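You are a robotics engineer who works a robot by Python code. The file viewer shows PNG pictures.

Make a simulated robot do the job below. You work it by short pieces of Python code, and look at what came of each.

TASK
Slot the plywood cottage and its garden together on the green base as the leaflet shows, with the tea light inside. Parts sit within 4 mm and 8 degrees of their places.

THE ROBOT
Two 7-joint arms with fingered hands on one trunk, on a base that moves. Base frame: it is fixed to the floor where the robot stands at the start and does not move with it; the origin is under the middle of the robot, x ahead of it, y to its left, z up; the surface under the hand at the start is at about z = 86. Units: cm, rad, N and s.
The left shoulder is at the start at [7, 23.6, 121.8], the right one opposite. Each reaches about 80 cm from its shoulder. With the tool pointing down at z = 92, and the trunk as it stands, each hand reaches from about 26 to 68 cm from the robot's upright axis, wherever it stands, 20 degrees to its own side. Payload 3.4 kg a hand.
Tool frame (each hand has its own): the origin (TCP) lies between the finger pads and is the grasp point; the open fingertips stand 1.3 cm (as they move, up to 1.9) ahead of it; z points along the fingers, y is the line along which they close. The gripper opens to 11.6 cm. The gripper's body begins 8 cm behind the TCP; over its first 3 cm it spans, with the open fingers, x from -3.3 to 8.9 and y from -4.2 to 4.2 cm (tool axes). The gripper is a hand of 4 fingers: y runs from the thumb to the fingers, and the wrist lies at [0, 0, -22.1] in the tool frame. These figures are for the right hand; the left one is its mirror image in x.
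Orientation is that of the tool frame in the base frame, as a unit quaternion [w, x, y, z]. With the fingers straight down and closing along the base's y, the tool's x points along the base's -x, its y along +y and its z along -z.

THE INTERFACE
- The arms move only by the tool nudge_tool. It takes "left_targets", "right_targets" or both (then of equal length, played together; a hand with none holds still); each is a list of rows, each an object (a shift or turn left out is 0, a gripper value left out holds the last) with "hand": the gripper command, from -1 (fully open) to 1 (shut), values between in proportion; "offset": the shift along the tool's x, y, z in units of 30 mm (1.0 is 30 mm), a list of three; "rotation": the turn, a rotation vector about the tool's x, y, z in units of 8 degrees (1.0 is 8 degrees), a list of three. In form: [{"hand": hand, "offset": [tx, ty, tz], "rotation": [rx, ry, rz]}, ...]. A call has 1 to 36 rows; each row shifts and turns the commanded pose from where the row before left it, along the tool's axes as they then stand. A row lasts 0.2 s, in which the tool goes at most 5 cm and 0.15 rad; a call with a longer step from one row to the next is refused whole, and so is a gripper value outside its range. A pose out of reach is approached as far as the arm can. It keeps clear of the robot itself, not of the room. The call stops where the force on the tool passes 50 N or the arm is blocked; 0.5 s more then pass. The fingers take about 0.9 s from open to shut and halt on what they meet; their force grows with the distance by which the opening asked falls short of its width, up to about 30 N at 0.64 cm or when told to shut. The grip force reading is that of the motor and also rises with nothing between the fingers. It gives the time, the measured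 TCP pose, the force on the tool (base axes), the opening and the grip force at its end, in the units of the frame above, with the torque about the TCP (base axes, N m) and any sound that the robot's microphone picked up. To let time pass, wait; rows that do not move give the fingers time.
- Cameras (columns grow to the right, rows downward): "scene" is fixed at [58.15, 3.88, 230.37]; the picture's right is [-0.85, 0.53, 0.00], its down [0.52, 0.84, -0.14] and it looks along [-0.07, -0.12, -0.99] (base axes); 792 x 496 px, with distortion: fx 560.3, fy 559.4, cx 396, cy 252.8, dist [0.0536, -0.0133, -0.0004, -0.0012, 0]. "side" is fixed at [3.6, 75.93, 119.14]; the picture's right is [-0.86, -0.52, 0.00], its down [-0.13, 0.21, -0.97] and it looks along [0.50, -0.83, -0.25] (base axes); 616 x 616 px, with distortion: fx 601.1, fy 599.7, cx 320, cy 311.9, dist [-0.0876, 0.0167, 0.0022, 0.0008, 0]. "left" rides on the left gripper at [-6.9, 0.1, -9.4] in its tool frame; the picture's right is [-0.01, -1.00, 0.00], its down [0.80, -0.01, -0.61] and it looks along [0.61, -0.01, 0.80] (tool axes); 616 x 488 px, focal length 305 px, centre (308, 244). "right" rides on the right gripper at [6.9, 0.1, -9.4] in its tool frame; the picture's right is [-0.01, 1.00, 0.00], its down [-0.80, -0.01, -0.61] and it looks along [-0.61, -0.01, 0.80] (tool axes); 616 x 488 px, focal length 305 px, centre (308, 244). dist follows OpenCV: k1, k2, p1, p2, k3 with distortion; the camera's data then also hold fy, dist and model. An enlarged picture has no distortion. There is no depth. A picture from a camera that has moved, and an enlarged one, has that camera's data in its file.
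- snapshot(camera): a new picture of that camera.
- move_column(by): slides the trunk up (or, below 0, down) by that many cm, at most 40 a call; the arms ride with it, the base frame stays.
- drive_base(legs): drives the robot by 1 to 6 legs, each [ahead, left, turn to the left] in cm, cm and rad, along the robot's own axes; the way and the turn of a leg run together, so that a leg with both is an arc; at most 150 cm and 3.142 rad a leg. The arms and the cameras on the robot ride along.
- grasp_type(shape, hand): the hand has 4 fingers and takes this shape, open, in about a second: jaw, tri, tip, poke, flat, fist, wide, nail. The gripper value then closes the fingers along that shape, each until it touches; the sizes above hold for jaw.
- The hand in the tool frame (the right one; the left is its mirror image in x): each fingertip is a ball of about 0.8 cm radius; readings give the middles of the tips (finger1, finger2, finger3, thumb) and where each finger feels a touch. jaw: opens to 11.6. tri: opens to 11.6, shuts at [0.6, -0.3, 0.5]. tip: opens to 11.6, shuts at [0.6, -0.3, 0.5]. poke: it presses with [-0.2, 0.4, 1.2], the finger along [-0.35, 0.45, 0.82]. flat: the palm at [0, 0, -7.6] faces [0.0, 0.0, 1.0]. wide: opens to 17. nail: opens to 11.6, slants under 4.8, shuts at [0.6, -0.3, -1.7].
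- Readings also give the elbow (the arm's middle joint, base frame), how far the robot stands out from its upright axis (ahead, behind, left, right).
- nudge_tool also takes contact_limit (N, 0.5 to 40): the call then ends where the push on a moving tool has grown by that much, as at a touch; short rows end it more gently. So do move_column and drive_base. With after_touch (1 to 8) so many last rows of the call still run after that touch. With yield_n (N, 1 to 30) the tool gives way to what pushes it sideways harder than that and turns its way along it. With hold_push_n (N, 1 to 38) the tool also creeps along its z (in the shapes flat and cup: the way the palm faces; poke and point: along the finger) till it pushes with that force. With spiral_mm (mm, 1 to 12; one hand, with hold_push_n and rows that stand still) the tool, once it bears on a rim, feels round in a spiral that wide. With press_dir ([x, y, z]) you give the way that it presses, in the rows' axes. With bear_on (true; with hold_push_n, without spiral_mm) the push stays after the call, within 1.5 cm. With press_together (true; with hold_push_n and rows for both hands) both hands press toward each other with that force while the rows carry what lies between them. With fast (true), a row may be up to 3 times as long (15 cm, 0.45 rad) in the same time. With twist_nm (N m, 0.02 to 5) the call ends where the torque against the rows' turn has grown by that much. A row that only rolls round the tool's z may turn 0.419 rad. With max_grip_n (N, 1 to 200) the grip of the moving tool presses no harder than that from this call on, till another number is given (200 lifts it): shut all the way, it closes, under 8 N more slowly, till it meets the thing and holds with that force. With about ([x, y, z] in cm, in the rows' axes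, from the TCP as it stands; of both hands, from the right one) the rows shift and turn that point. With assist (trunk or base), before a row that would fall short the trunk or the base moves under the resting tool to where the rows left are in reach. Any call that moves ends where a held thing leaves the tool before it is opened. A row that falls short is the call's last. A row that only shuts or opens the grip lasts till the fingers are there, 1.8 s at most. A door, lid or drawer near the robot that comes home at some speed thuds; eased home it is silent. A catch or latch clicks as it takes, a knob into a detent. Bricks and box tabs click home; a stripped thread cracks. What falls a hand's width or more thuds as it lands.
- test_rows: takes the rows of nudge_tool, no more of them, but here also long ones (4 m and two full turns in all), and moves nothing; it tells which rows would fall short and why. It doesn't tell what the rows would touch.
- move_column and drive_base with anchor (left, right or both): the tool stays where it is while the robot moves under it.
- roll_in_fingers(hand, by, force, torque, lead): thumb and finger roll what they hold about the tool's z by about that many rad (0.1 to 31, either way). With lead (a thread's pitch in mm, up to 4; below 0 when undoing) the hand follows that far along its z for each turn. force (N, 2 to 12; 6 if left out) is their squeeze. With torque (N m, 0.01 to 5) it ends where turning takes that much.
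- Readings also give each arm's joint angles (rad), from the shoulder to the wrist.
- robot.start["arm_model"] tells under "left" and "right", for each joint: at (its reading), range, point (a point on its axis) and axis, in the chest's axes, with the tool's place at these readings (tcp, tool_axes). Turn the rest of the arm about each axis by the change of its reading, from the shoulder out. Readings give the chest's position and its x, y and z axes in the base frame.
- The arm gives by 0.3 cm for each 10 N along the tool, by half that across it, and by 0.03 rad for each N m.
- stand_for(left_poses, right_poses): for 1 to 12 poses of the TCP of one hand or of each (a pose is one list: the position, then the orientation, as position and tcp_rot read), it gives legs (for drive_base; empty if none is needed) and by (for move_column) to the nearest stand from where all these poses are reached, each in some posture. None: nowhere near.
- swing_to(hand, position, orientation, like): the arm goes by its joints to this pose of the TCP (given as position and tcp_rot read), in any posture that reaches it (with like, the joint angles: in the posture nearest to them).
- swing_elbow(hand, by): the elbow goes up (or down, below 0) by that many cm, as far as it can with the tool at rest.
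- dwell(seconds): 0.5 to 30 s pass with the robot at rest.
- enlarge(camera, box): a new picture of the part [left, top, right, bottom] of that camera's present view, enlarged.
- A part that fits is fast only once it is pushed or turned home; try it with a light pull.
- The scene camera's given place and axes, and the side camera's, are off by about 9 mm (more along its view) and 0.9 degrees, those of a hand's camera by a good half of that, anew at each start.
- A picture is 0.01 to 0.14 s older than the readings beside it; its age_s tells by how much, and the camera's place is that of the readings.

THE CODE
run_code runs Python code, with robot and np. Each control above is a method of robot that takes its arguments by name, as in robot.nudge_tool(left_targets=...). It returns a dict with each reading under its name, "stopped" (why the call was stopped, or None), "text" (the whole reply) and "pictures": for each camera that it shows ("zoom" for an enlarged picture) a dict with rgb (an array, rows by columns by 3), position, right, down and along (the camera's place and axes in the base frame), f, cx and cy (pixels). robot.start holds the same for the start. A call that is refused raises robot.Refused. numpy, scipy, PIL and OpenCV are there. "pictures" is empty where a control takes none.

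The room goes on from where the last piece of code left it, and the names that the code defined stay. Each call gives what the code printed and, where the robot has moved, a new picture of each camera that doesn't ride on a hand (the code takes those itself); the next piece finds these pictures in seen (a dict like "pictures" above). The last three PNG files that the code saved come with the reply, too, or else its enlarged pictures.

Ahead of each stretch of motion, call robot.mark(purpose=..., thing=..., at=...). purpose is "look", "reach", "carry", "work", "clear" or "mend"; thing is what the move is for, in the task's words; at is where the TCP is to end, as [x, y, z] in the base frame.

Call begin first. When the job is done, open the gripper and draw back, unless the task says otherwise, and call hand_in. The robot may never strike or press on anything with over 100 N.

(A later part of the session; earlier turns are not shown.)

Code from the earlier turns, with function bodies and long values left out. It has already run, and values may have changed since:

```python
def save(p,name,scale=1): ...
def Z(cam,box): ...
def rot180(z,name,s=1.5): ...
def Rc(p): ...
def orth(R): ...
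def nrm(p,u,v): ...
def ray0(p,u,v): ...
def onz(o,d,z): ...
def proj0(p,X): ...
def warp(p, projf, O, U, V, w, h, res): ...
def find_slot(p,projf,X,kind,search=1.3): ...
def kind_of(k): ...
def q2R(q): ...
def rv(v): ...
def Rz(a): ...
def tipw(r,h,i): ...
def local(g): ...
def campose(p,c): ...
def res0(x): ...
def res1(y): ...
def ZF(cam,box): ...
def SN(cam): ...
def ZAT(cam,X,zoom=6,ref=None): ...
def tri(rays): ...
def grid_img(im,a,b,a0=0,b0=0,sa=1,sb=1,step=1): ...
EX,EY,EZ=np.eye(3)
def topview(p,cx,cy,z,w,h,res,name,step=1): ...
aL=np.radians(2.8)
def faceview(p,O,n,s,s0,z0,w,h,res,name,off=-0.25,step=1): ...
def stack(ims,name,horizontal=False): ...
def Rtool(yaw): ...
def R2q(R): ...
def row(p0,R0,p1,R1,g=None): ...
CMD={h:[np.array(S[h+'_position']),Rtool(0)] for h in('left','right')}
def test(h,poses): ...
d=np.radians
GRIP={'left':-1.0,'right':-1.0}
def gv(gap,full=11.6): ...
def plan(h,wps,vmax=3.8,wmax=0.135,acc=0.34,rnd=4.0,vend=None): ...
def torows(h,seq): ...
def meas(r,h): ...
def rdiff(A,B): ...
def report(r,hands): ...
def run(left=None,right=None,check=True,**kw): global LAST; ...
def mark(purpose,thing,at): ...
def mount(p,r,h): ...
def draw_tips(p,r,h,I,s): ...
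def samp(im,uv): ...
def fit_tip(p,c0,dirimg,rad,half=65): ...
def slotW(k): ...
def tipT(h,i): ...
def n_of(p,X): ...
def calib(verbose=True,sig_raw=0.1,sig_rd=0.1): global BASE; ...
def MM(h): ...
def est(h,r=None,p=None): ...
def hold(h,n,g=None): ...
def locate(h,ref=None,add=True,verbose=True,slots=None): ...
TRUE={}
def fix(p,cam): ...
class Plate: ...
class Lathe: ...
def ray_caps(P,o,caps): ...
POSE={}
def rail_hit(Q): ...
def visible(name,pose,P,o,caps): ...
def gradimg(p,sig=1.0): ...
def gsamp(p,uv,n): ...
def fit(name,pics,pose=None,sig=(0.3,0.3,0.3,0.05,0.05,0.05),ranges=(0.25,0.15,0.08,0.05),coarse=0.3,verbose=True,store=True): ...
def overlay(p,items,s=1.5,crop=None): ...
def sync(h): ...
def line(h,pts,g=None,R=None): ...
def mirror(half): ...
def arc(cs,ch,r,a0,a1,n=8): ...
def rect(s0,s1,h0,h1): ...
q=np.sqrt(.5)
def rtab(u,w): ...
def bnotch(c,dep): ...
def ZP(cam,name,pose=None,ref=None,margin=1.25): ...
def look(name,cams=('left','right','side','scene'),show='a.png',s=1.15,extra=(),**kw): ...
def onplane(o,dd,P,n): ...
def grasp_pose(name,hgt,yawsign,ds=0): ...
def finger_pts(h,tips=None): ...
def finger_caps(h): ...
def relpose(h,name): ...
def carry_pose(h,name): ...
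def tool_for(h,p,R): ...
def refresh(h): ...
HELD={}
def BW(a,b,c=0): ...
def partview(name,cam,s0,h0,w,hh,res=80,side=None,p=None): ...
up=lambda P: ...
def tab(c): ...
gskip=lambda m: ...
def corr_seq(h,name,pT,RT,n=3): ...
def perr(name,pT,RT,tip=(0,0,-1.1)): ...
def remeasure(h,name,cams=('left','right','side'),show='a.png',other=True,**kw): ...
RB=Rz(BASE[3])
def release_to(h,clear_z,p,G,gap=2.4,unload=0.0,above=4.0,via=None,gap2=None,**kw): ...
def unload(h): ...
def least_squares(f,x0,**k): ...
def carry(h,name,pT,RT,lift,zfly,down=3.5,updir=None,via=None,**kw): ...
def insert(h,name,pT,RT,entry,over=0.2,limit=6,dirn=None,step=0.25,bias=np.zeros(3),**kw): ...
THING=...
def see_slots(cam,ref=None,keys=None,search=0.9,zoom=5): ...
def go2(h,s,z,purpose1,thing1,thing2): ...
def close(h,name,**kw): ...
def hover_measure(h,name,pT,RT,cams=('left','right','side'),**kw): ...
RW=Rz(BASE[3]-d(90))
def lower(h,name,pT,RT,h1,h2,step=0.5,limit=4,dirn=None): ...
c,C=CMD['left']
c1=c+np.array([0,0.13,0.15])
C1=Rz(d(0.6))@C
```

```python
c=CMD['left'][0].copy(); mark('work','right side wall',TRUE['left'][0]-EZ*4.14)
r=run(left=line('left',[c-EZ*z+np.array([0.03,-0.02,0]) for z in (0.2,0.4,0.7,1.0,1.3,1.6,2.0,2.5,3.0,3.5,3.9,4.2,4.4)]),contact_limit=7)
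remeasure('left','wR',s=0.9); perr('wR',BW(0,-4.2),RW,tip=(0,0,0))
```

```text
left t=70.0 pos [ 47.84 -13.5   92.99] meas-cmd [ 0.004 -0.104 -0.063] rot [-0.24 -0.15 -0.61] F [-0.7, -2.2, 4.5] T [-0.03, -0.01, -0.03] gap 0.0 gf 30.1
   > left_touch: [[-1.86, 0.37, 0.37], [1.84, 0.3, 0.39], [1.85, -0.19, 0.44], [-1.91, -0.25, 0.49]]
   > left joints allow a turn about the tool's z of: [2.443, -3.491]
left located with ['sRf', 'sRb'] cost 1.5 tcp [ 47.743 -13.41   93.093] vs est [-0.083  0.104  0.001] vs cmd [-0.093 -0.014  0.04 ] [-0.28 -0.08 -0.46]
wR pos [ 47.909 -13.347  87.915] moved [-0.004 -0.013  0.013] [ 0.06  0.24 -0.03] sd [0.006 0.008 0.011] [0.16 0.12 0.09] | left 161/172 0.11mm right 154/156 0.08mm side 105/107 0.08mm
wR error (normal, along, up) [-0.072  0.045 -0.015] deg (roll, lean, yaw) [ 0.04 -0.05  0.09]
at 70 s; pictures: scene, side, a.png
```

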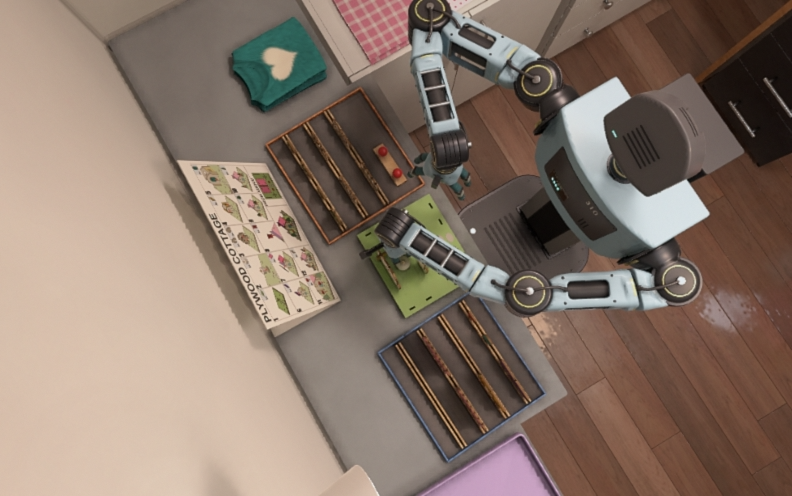

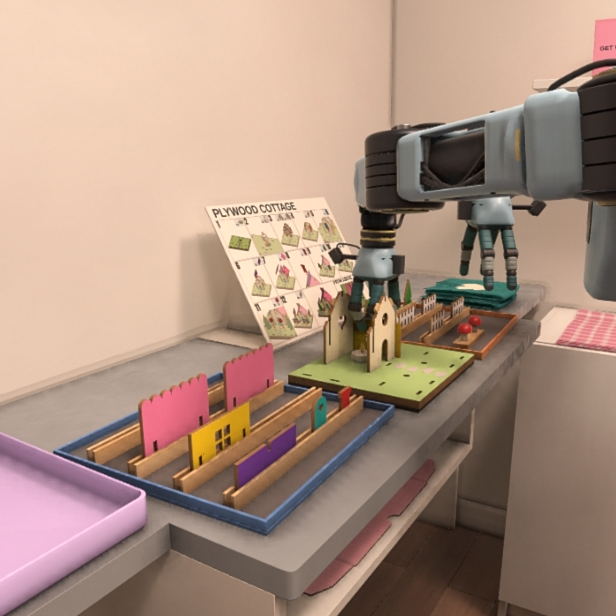

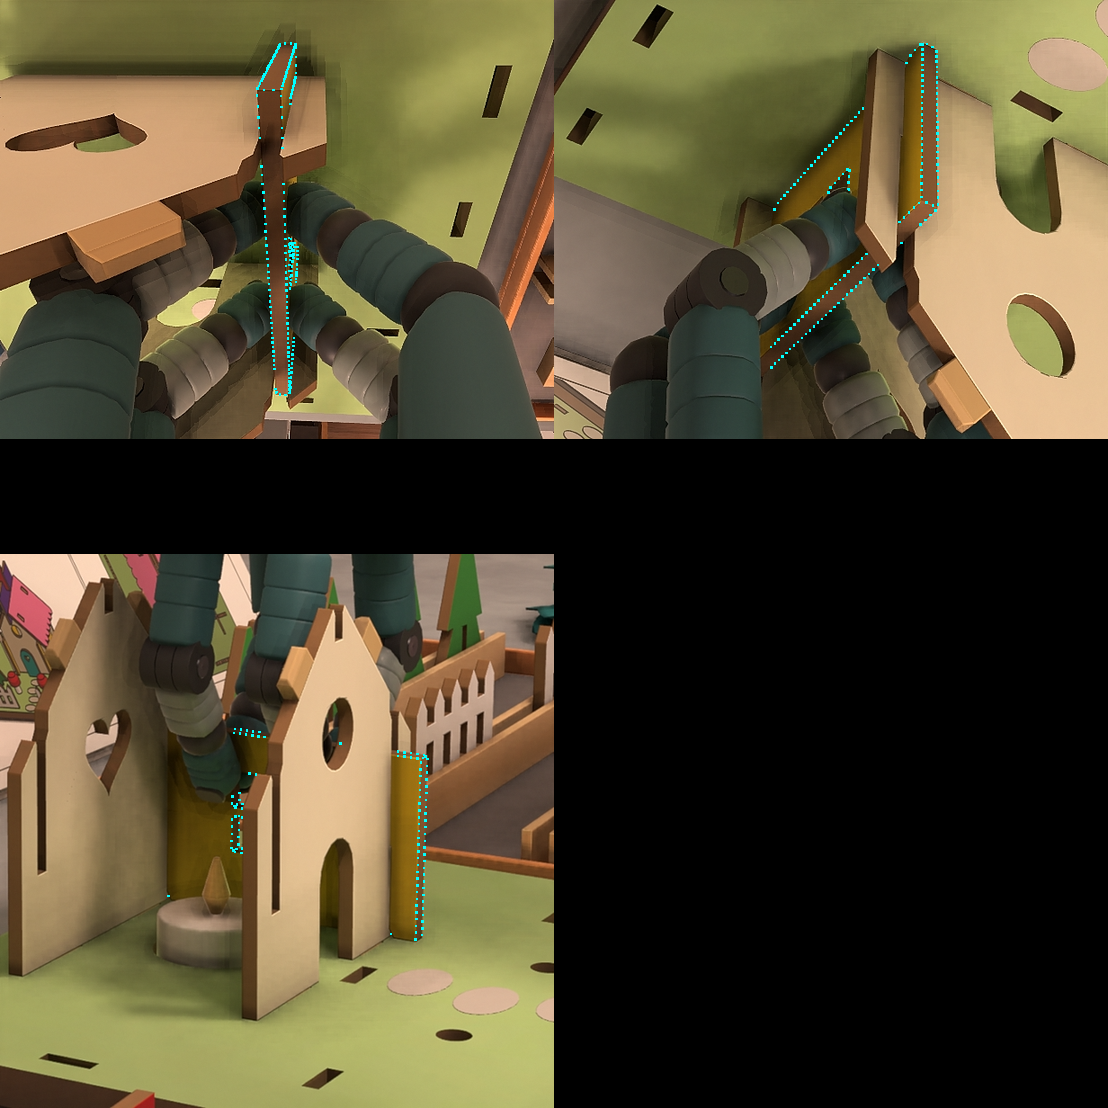

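```python
def release_to(h,clear_z,p,G,gap=2.4,unload=0.0,above=4.0,via=None,gap2=None,**kw):
    c,C=CMD[h]; c=c+EZ*unload
    s=[(c,C,gv(gap))]; CMD_=CMD[h]; G_=GRIP[h]; CMD[h]=[c,C]; GRIP[h]=gv(gap)
    top=np.array([c[0],c[1],clear_z+2.5]); pa=p+EZ*(above+2.0)
    s+=plan(h,[(top-EZ*2.5,C,gv(gap)),(top,None,None)]+(via or [])+[(pa,G,gv(gap2 or gap)),(p,G,gv(gap2 or gap))],rnd=2.5,**kw)
    CMD[h]=CMD_; GRIP[h]=G_
    return s
def leave_and_reach(h,name,s,zsplit,thing2):
    """one flowing path; the mark changes where the hand is clear"""
    mark('reach',thing2,s[-1][0]); return run(**{h:s})
look('wL',cams=('side','scene'),show=None,coarse=0)
u=unload('left'); p,G=grasp_pose('wL',4.9,1); print(p,u)
s=release_to('left',101.3,p-[0.1,0.05,-0.1],G,unload=u,above=6,gap=2.2)
mark('reach','left side wall',p)
r=run(left=s)
t,T=locate('left'); print('off',T.T@(p-t)); locate('right',add=False)
for k,pT,RT in(('gF',BW(-4,0),RB),('gB',BW(4,0),RB),('wR',BW(0,-4.2),RW)):
    look(k,cams=('right','side','scene'),show=None,coarse=0,verbose=False); perr(k,pT,RT,(0,0,0))
look('wL',cams=('left','side'),coarse=0.2); p2,G2=grasp_pose('wL',4.9,1); print('off',T.T@(p2-t),rdiff(G2,T))
```

```text
wL pos [45.308 29.825 86.587] moved [-0.01   0.014  0.004] [0.05 0.1  0.01] sd [0.02  0.027 0.016] [0.28 0.38 0.17] | side 299/299 0.07mm scene 120/144 0.25mm
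[45.313 29.821 91.887] 0.14850000000000002
left t=74.9 pos [45.46 29.87 91.85] meas-cmd [ 0.247  0.099 -0.137] rot [-0.25  0.07 -0.2 ] F [-1.1, 0.2, 0.3] T [0.01, -0.01, 0.07] gap 2.22 gf 0.1
   > left joints allow a turn about the tool's z of: [3.665, -2.269]
left located with ['tL', 'mL', 'sLb', 'sLf'] cost 1.2 tcp [45.466 29.984 91.793] vs est [ 0.011  0.081 -0.073] vs cmd [ 0.252  0.213 -0.194] [-0.27  0.09 -0.24]
off [ 0.157  0.16  -0.093]
right located with ['fRo', 'fRi', 'fLi', 'tR', 'tL', 'mR', 'mL', 'door', 'sRf', 'sRb', 'sLf'] cost 1.1 tcp [ 30.984 -21.026 102.07 ] vs est [0.006 0.064 0.001] vs cmd [-0.016 -0.026  0.07 ] [-0.05 -0.03 -0.13]
gF error (normal, along, up) [-0.001  0.041  0.066] deg (roll, lean, yaw) [ 0.01 -0.01  0.01]
gB error (normal, along, up) [0.004 0.054 0.053] deg (roll, lean, yaw) [0.07 0.04 0.01]
wR error (normal, along, up) [-0.03   0.005 -0.009] deg (roll, lean, yaw) [ 0.11 -0.07  0.01]
wL pos [45.367 29.754 86.542] moved [ 0.063 -0.078 -0.045] [ 0.06  0.13 -0.06] sd [0.009 0.017 0.016] [0.3  0.23 0.1 ] | left 241/247 0.12mm side 145/146 0.05mm
off [ 0.236  0.092 -0.048] [ 0.266 -0.094  0.18 ]
at 75 s; pictures: scene, side, a.png
```

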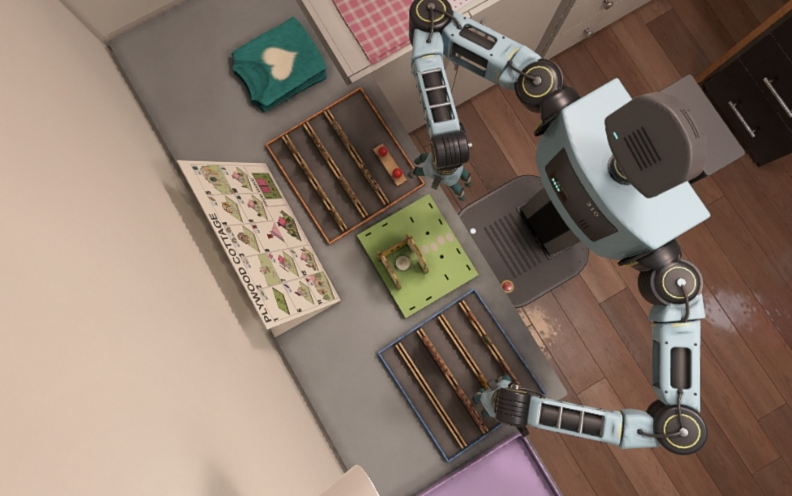

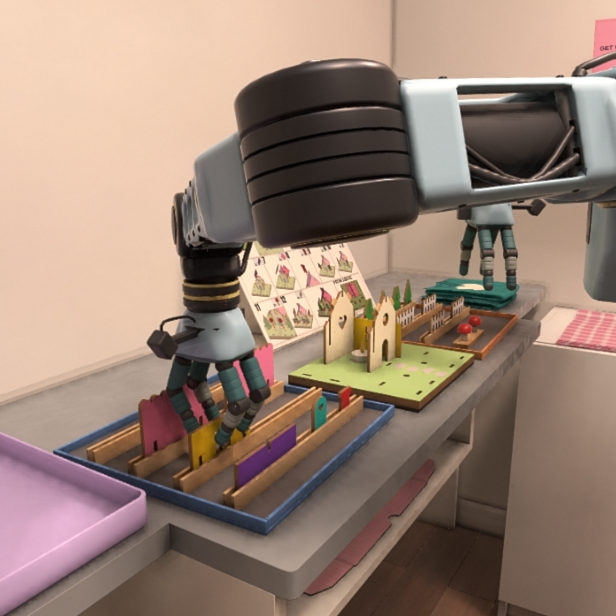

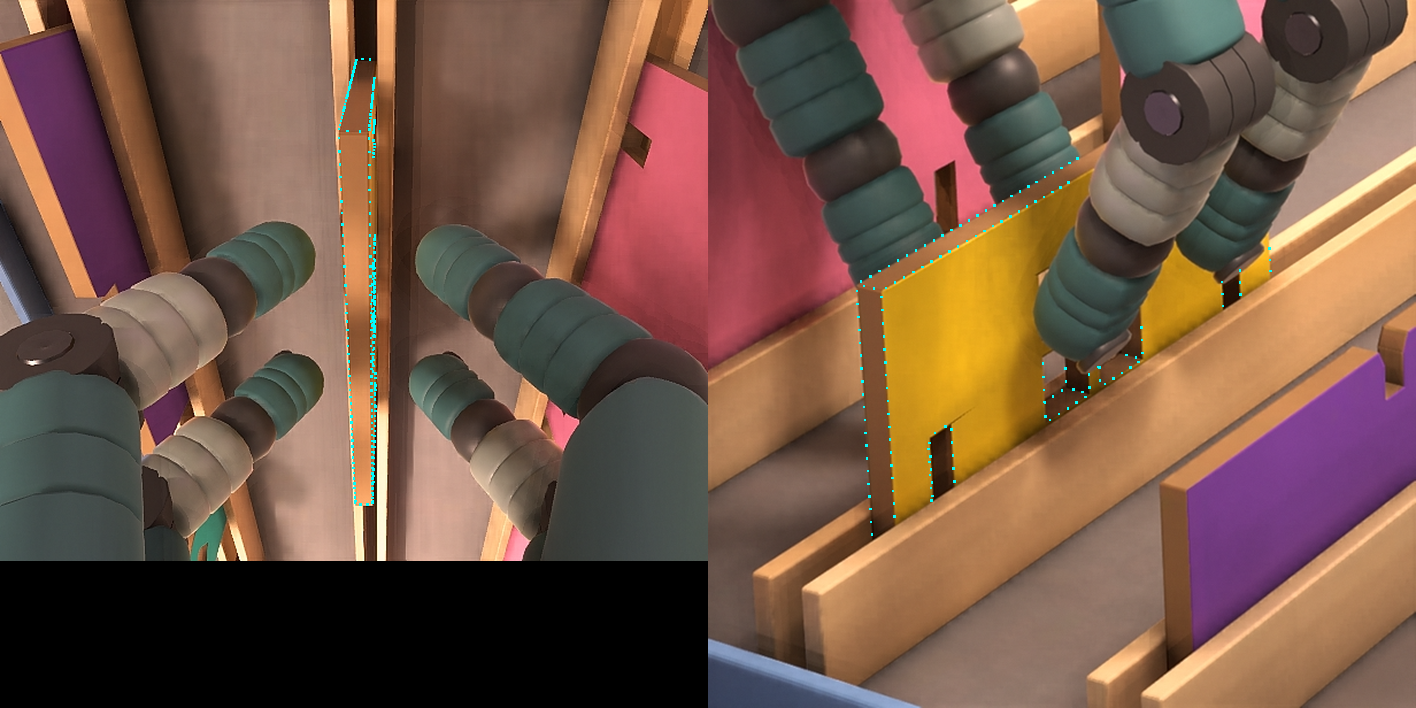

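```python
close('left','wL')
def griptwist(h,lean,yaw,hgt):
    p,R=HELD[h]; c=p+R@np.array([0,0,hgt]); R2=R@rv(np.radians([0,lean,yaw])); HELD[h]=(c-R2@np.array([0,0,hgt]),R2)
griptwist('left',-1.6,0.7,4.9)
s=carry('left','wL',BW(0,4.25,8.4),RW,9,106); mark('carry','left side wall',s[-1][0]); print(len(s))
r=run(left=s)
hover_measure('left','wL',BW(0,4.2),RW)
```

```text
left t=77.4 pos [45.42 29.95 91.68] meas-cmd [ 0.207  0.179 -0.307] rot [-0.25  0.07 -0.12] F [-0.1, 0.9, 0.9] T [0.02, 0.02, 0.05] gap 0.0 gf 30.2
   > left_mean force: [0.12, 0.12, 0.15]
   > left_touch: [[-1.9, 0.4, 0.52], [1.86, 0.44, 0.39], [1.89, -0.1, 0.55], [-1.88, -0.1, 0.41]]
   > right_mean force: [0.0, -0.05, -0.12]
   > left joints allow a turn about the tool's z of: [3.665, -2.269]
[[-1.83, 0.83, 0.49], [1.9, 0.82, 0.35], [1.99, -0.55, 0.44], [-1.87, -0.65, 0.32]]
21
left t=82.7 pos [ 48.36  -5.15 101.45] meas-cmd [ 0.25  -0.079 -0.048] rot [-0.37 -0.04  0.04] F [-0.7, 0.6, 0.2] T [-0.02, 0.0, 0.0] gap 0.0 gf 29.5
   > left_touch: [[-1.93, 0.43, 0.5], [1.91, 0.42, 0.38], [1.89, -0.15, 0.51], [-1.88, -0.11, 0.37]]
   > left joints allow a turn about the tool's z of: [2.618, -3.316]
left located with ['sRf', 'sRb', 'sLb', 'sLf'] cost 3.7 tcp [ 48.208  -5.03  101.436] vs est [-0.098  0.099 -0.106] vs cmd [ 0.097  0.041 -0.061] [-0.28  0.01 -0.12]
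wL pos [47.967 -4.936 96.229] moved [-0.028 -0.006 -0.039] [-0.01 -0.23 -0.61] sd [0.009 0.008 0.009] [0.15 0.31 0.13] | right 283/286 0.08mm side 356/367 0.10mm
wL pos [47.962 -4.948 96.233] moved [ 0.002 -0.001  0.003] [-0.06 -0.19  0.01] sd [0.005 0.007 0.009] [0.15 0.14 0.08] | left 225/232 0.08mm right 284/285 0.08mm side 355/365 0.10mm
wL error (normal, along, up) [-0.071  0.086  8.303] deg (roll, lean, yaw) [-0.09 -0.7  -0.73]
at 83 s; pictures: scene, side, a.png
```

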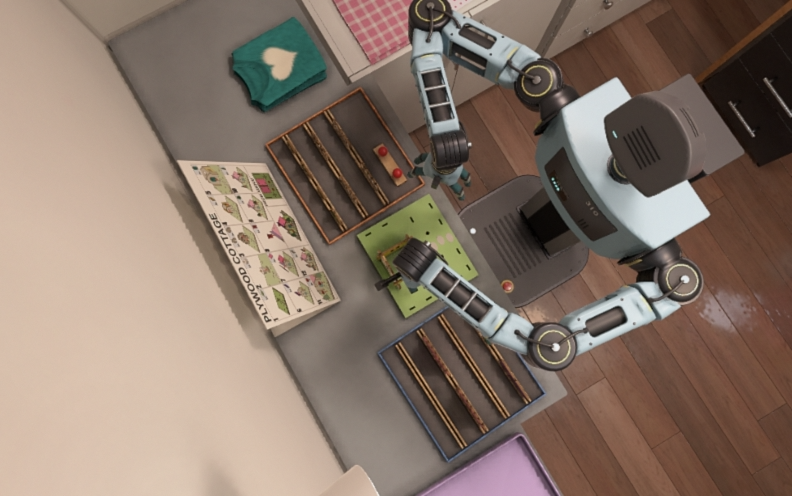

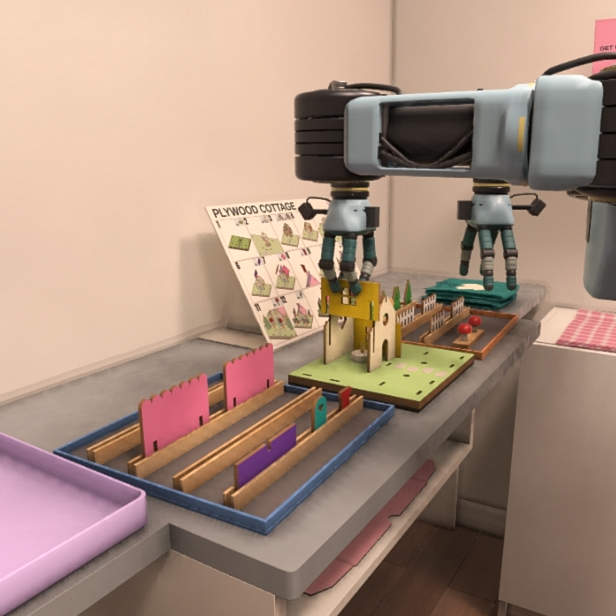

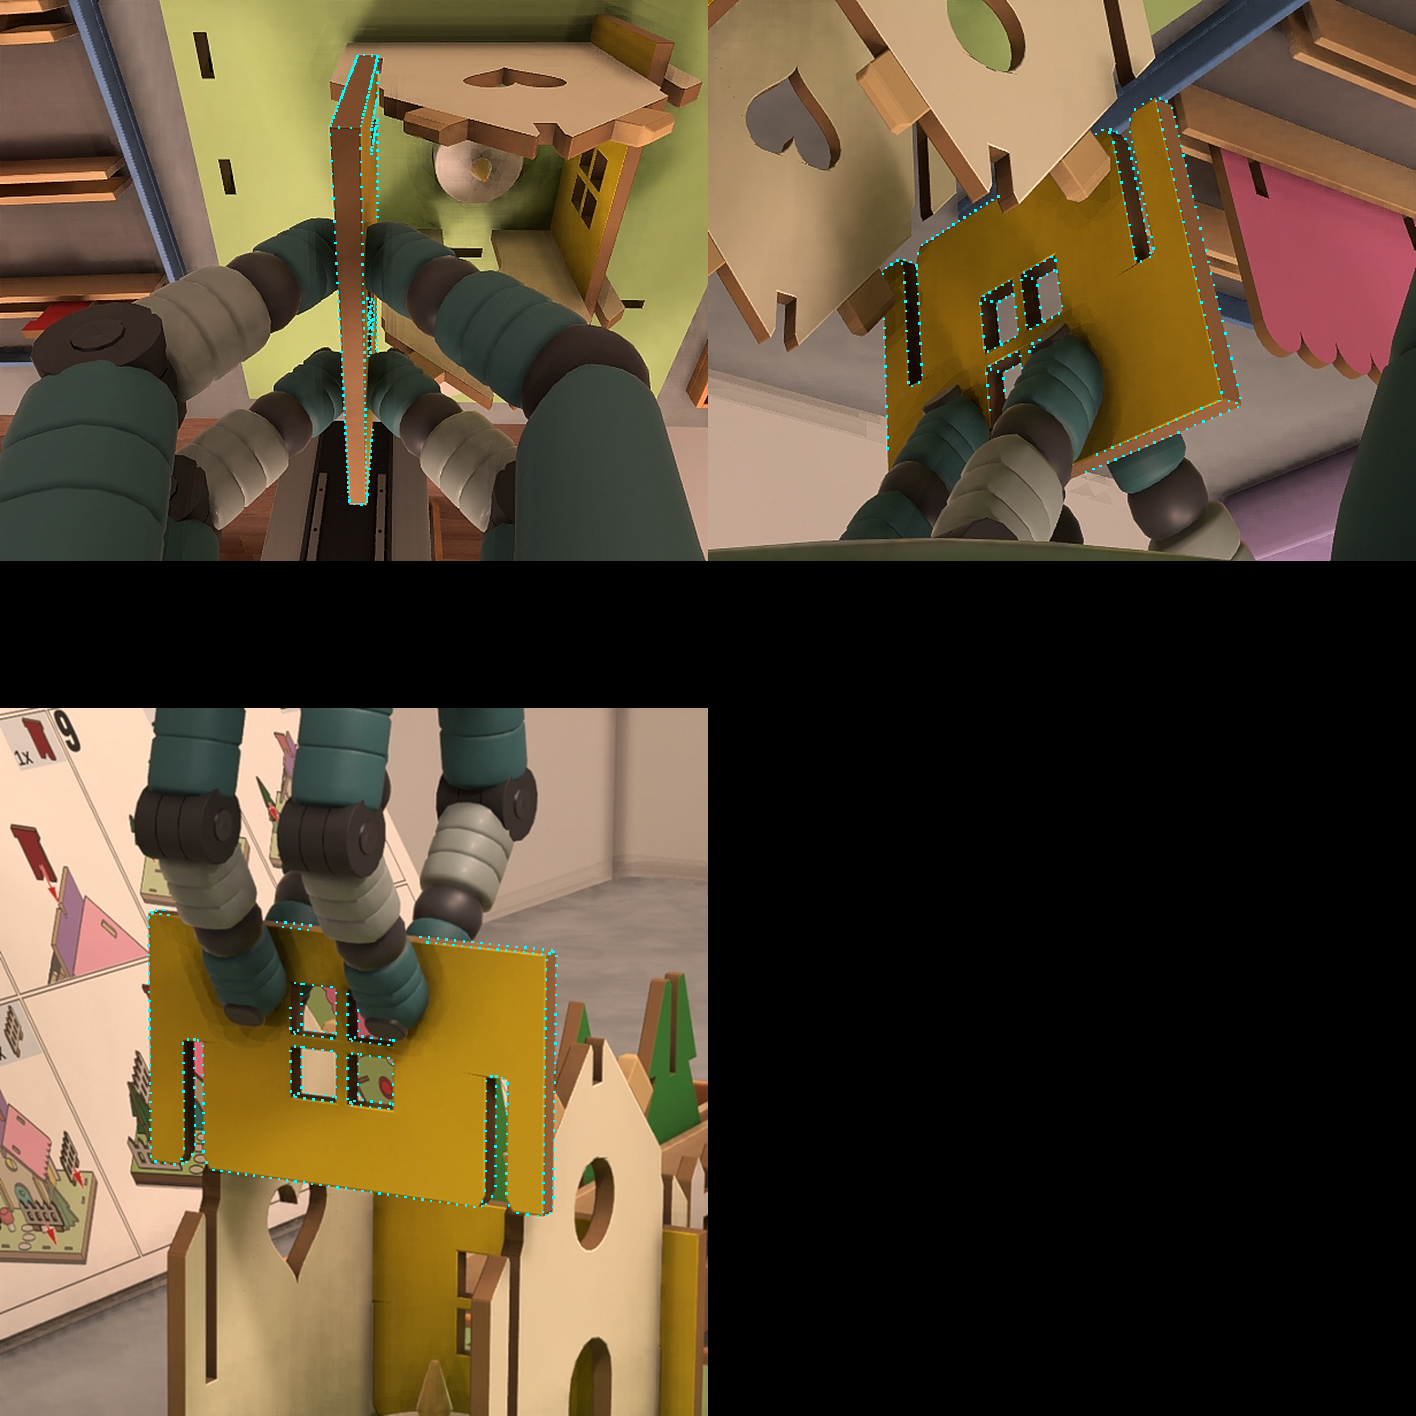

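```python
r=lower('left','wL',BW(-0.04,4.26),RW,7.8,4.7)
remeasure('left','wL',s=0.8); perr('wL',BW(0,4.25),RW,tip=(0,0,3.08))
```

```text
left t=84.9 pos [48.08 -5.12 97.82] meas-cmd [ 0.102  0.022 -0.074] rot [-0.27  0.27 -0.34] F [0.3, -0.4, 0.2] T [-0.04, -0.03, 0.01] gap 0.0 gf 29.8
   > left_touch: [[-1.85, 0.42, 0.53], [1.97, 0.41, 0.44], [1.86, -0.03, 0.51], [-1.89, -0.12, 0.39]]
   > left joints allow a turn about the tool's z of: [2.618, -3.316]
left located with ['sRf', 'sRb', 'sLb', 'sLf'] cost 2.4 tcp [48.022 -5.092 97.822] vs est [-0.062  0.07  -0.063] vs cmd [ 0.044  0.05  -0.072] [-0.24  0.37 -0.29]
wL pos [47.765 -4.951 92.63 ] moved [0.005 0.018 0.009] [-0.07 -0.03  0.07] sd [0.005 0.008 0.009] [0.14 0.13 0.08] | left 215/221 0.10mm right 151/157 0.08mm side 310/318 0.08mm
wL error (normal, along, up) [-0.017 -0.089  4.701] deg (roll, lean, yaw) [-0.43  0.01 -0.1 ]
at 85 s; pictures: scene, side, a.png
```

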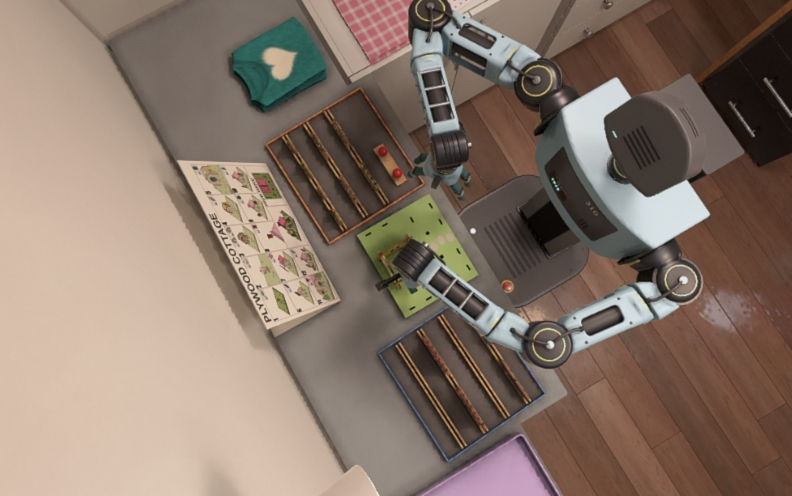

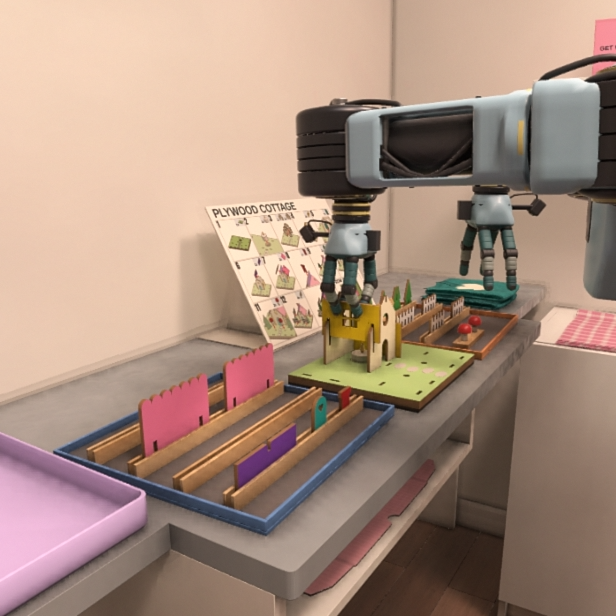

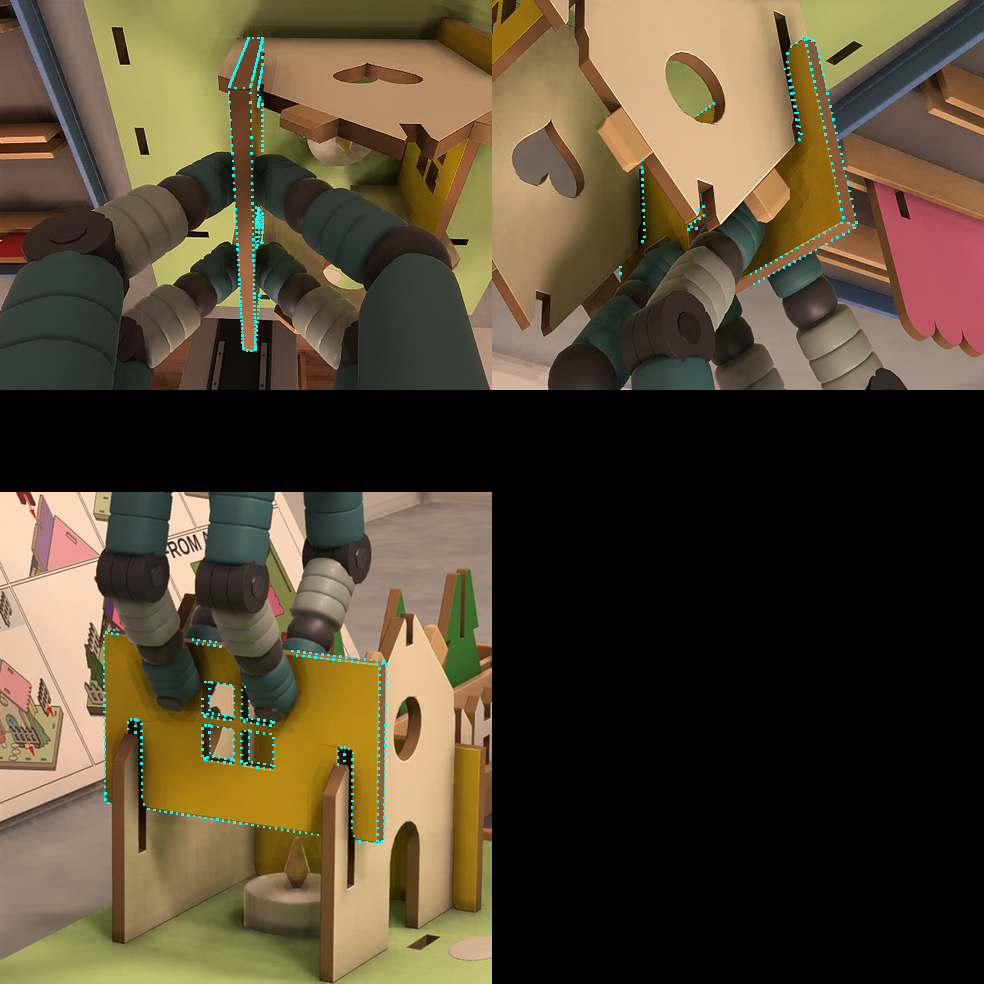

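```python
r=insert('left','wL',BW(0.0,4.21,0.0),RW,4.4,step=0.4,limit=7,over=0.15)
remeasure('left','wL',s=0.8); perr('wL',BW(0,4.2),RW,tip=(0,0,0))
```

```text
left t=88.2 pos [48.23 -5.22 93.  ] meas-cmd [ 0.179 -0.021 -0.045] rot [-0.03  0.01 -0.34] F [-0.3, 0.2, 4.2] T [-0.02, 0.06, -0.01] gap 0.0 gf 29.9
   > left_touch: [[-1.91, 0.44, 0.49], [1.9, 0.38, 0.43], [1.86, -0.16, 0.48], [-1.88, -0.04, 0.38]]
   > left joints allow a turn about the tool's z of: [2.618, -3.316]
left located with ['sLb'] cost 0.9 tcp [48.162 -5.178 93.131] vs est [-0.063  0.068  0.053] vs cmd [0.11  0.02  0.085] [ 0.02  0.14 -0.31]
wL pos [47.918 -4.99  87.916] moved [-0.011 -0.035 -0.021] [-0.23  0.28 -0.28] sd [0.006 0.007 0.011] [0.16 0.15 0.09] | left 171/172 0.10mm right 85/88 0.08mm side 222/227 0.08mm
wL error (normal, along, up) [-0.028  0.041 -0.014] deg (roll, lean, yaw) [ 0.    0.53 -0.3 ]
at 88 s; pictures: scene, side, a.png
```

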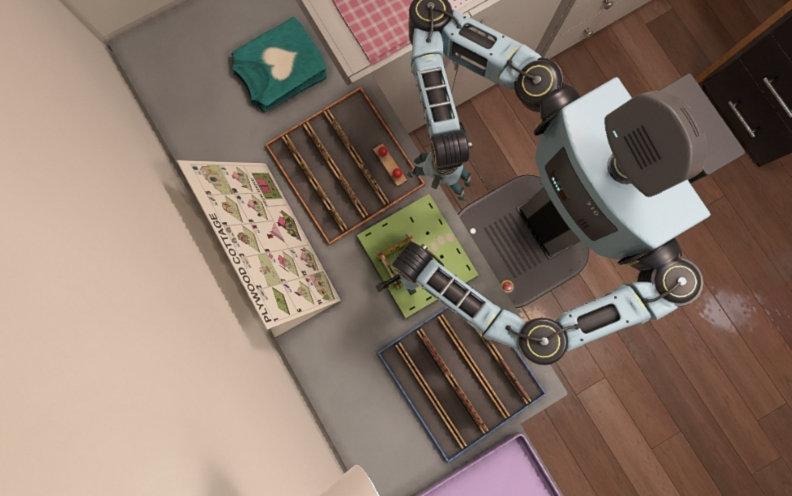

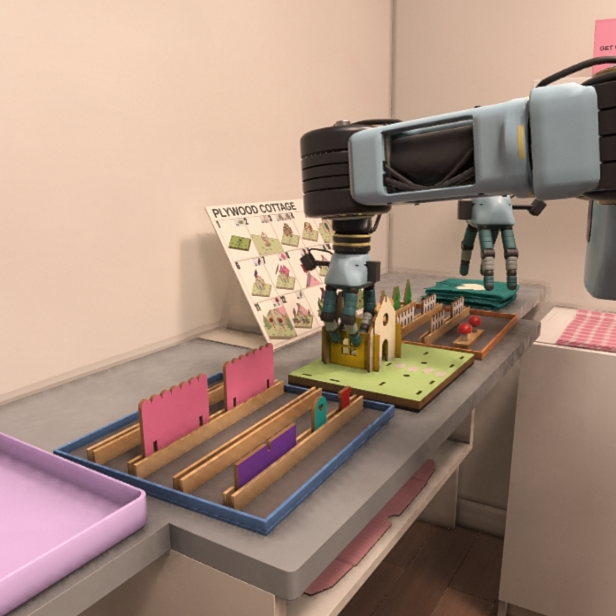

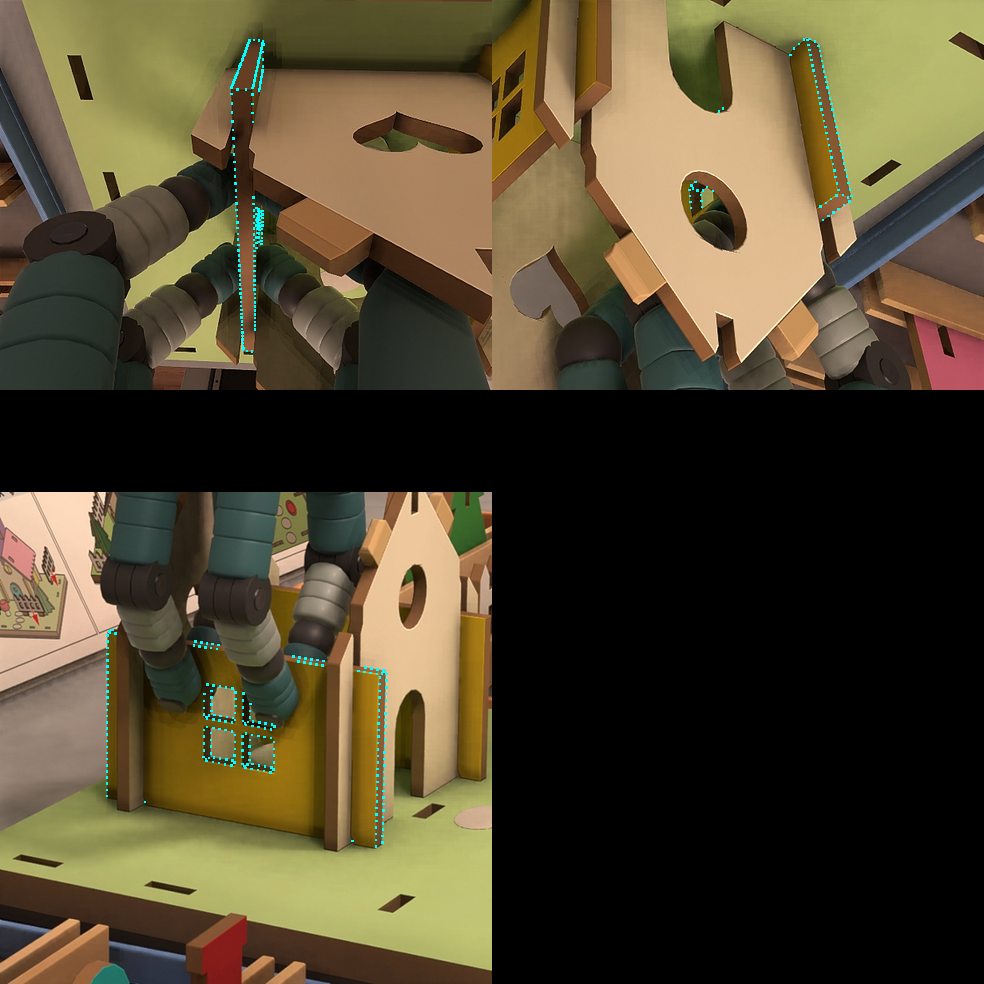

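```python
def Rtilt(yaw,phi):  # tool leaned back by phi so the fingers point ahead (heading yaw) and down
    return Rz(yaw)@rv([0,-phi,0])@Rtool(0)
print(Rtilt(0,d(40)))
pd_=POSE['door'][0]+EZ*2.9; ph=BW(-5,0,2.9)
for phi in(35,45):
    A=Rtilt(aL,d(phi)); B=Rtilt(0,d(phi))
    r=test('left',[(CMD['left'][0]+EZ*11,CMD['left'][1]),(pd_+EZ*9,A),(pd_,A),(pd_+EZ*7,A),(ph+EZ*5-EX*2,B),(ph,B)]); print(phi,r['text'])
r=test('right',[([36,-30,103],Rtool(d(55)))]); print(r['text'])
```

```text
[[-0.766  0.     0.643]
 [ 0.     1.     0.   ]
 [-0.643  0.    -0.766]]
35 left hand would fall short: row 2, 3, 4 (row 2: joint 4 at its end (1 is at the shoulder); short by 2.6 cm and 0.07 rad; another posture of the arm reaches the last pose; with assist the robot looks for a place from which the rows are in reach)
left fingertips at the last pose, as now bent (base frame): [[44.8, -8.4, 91.4], [41.7, -8.4, 89.2], [41.7, -9.8, 89.2], [44.8, -9.8, 91.4]]
45 left hand would fall short: row 2, 3, 4, 5 (row 2: joint 4 at its end (1 is at the shoulder); short by 4.7 cm and 0.14 rad; another posture of the arm reaches the last pose; with assist the robot looks for a place from which the rows are in reach)
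left fingertips at the last pose, as now bent (base frame): [[44.7, -8.4, 91.7], [41.9, -8.4, 89.0], [42.0, -9.8, 89.0], [44.6, -9.8, 91.7]]
every row is in reach
right fingertips at the last pose, as now bent (base frame): [[29.5, -27.9, 102.5], [31.6, -24.7, 102.5], [42.4, -32.3, 102.5], [40.3, -35.5, 102.5]]
at 88 s; pictures: scene, side
```

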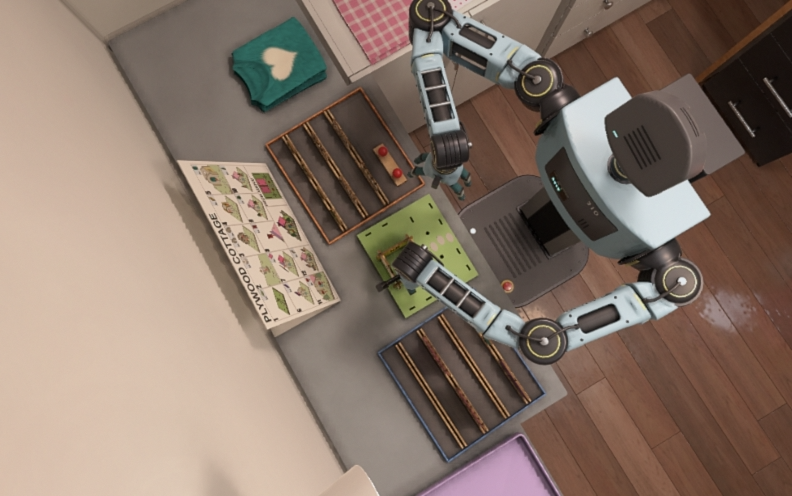

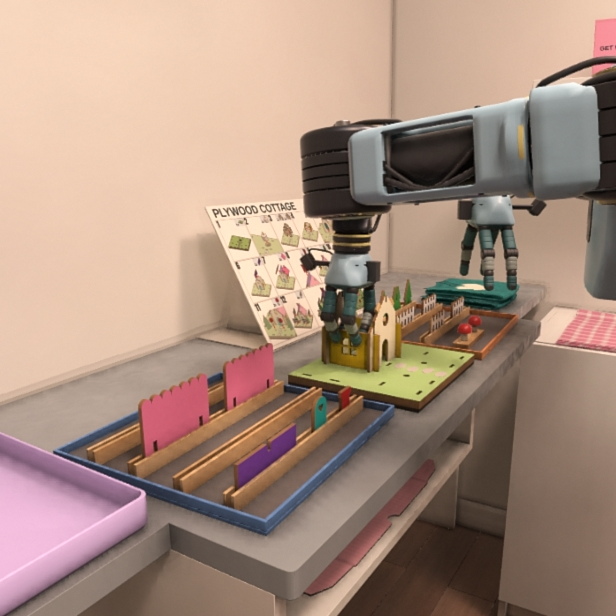

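```python
def short(r): return r['text'].split('\n')[0][:230]
for dz in(6,8,10):
  for phi in(35,42):
    A=Rtilt(aL,d(phi)); B=Rtilt(0,d(phi)); D_=EZ*dz
    r=test('left',[(CMD['left'][0]+EZ*11-D_,CMD['left'][1]),(pd_+EZ*6-D_,A),(pd_-D_,A),(pd_+EZ*6-D_,A),(ph+EZ*5-EX*2-D_,B),(ph-D_,B)]); print(dz,phi,short(r))
# roofs
th=d(25)
def roof_target(sg):   # part frame: x normal, y along, z from ridge edge to eave
    zz=np.array([0,sg*q,-q]); xx=-np.array([0,sg*q,q]); return RB@np.array([xx,np.cross(zz,xx),zz]).T
for dz in(0,8):
    D_=EZ*dz
    A=Rtilt(aL,d(90)-th); pr_=POSE['rL'][0]+EZ*5; B=roof_target(1)@Rz(aL).T@A; pt=BW(0,4,8.3)
    r=test('left',[(np.array([45,5,108])-D_,Rtool(0)),(pr_+EZ*8-D_,A),(pr_-D_,A),(pr_+EZ*10-D_,A),(pt+[0,5,5]-D_,B),(pt-D_,B)]); print('L',dz,short(r)); 
    A=Rtilt(aL,d(90)-th)@Rz(np.pi); pr_=POSE['rR'][0]+EZ*5; B=roof_target(-1)@Rz(aL).T@A; pt=BW(0,-4,8.3)
    r=test('right',[(np.array([40,-15,108])-D_,Rtool(d(120))),(pr_+EZ*8-D_,A),(pr_-D_,A),(pr_+EZ*14-D_,A),(pt+[0,-8,8]-D_,B),(pt-D_,B)]); print('R',dz,short(r)); print(B)
```

```text
6 35 every row is in reach
6 42 left hand would fall short: row 3, 4 (row 3: joint 3, 5 at its end (1 is at the shoulder); short by 5.1 cm and 0.017 rad; another posture of the arm reaches the last pose; with assist the robot looks for a place from which the row
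8 35 every row is in reach
8 42 left hand would fall short: row 2, 3, 4 (row 2: joint 3, 5 at its end (1 is at the shoulder); short by 0.6 cm and 0.017 rad; another posture of the arm reaches the last pose; with assist the robot looks for a place from which the 
10 35 left hand would fall short: row 3 (row 3: joint 3, 5 at its end (1 is at the shoulder); short by 1.2 cm and 0.017 rad; another posture of the arm reaches the last pose; with assist the robot looks for a place from which the rows a
10 42 left hand would fall short: row 2, 3, 4 (row 2: joint 3, 5 at its end (1 is at the shoulder); short by 1.2 cm and 0.035 rad; another posture of the arm reaches the last pose; with assist the robot looks for a place from which the 
L 0 left hand would fall short: row 2, 3, 4, 5 (row 2: joint 5 at its end (1 is at the shoulder); short by 3.6 cm and 0.157 rad; another posture of the arm reaches the last pose; with assist the robot looks for a place from which the 
R 0 right hand would fall short: row 2, 3, 4, 5 (row 2: the arm would meet the other arm; short by 31.6 cm and 1.449 rad; another posture of the arm reaches the last pose; with assist the robot looks for a place from which the rows ar
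[[-0.001 -1.     0.001]
 [-0.342  0.001  0.94 ]
 [-0.94  -0.    -0.342]]
L 8 left hand would fall short: row 2, 3, 4, 5 (row 2: joint 5 at its end (1 is at the shoulder); short by 6.6 cm and 0.279 rad; another posture of the arm reaches the last pose; with assist the robot looks for a place from which the 
R 8 right hand would fall short: row 2, 3, 4, 5, 6 (row 2: the arm would meet the other arm; short by 23.5 cm and 1.065 rad; another posture of the arm reaches the last pose; with assist the robot looks for a place from which the rows
[[-0.001 -1.     0.001]
 [-0.342  0.001  0.94 ]
 [-0.94  -0.    -0.342]]
at 88 s; pictures: scene, side
```

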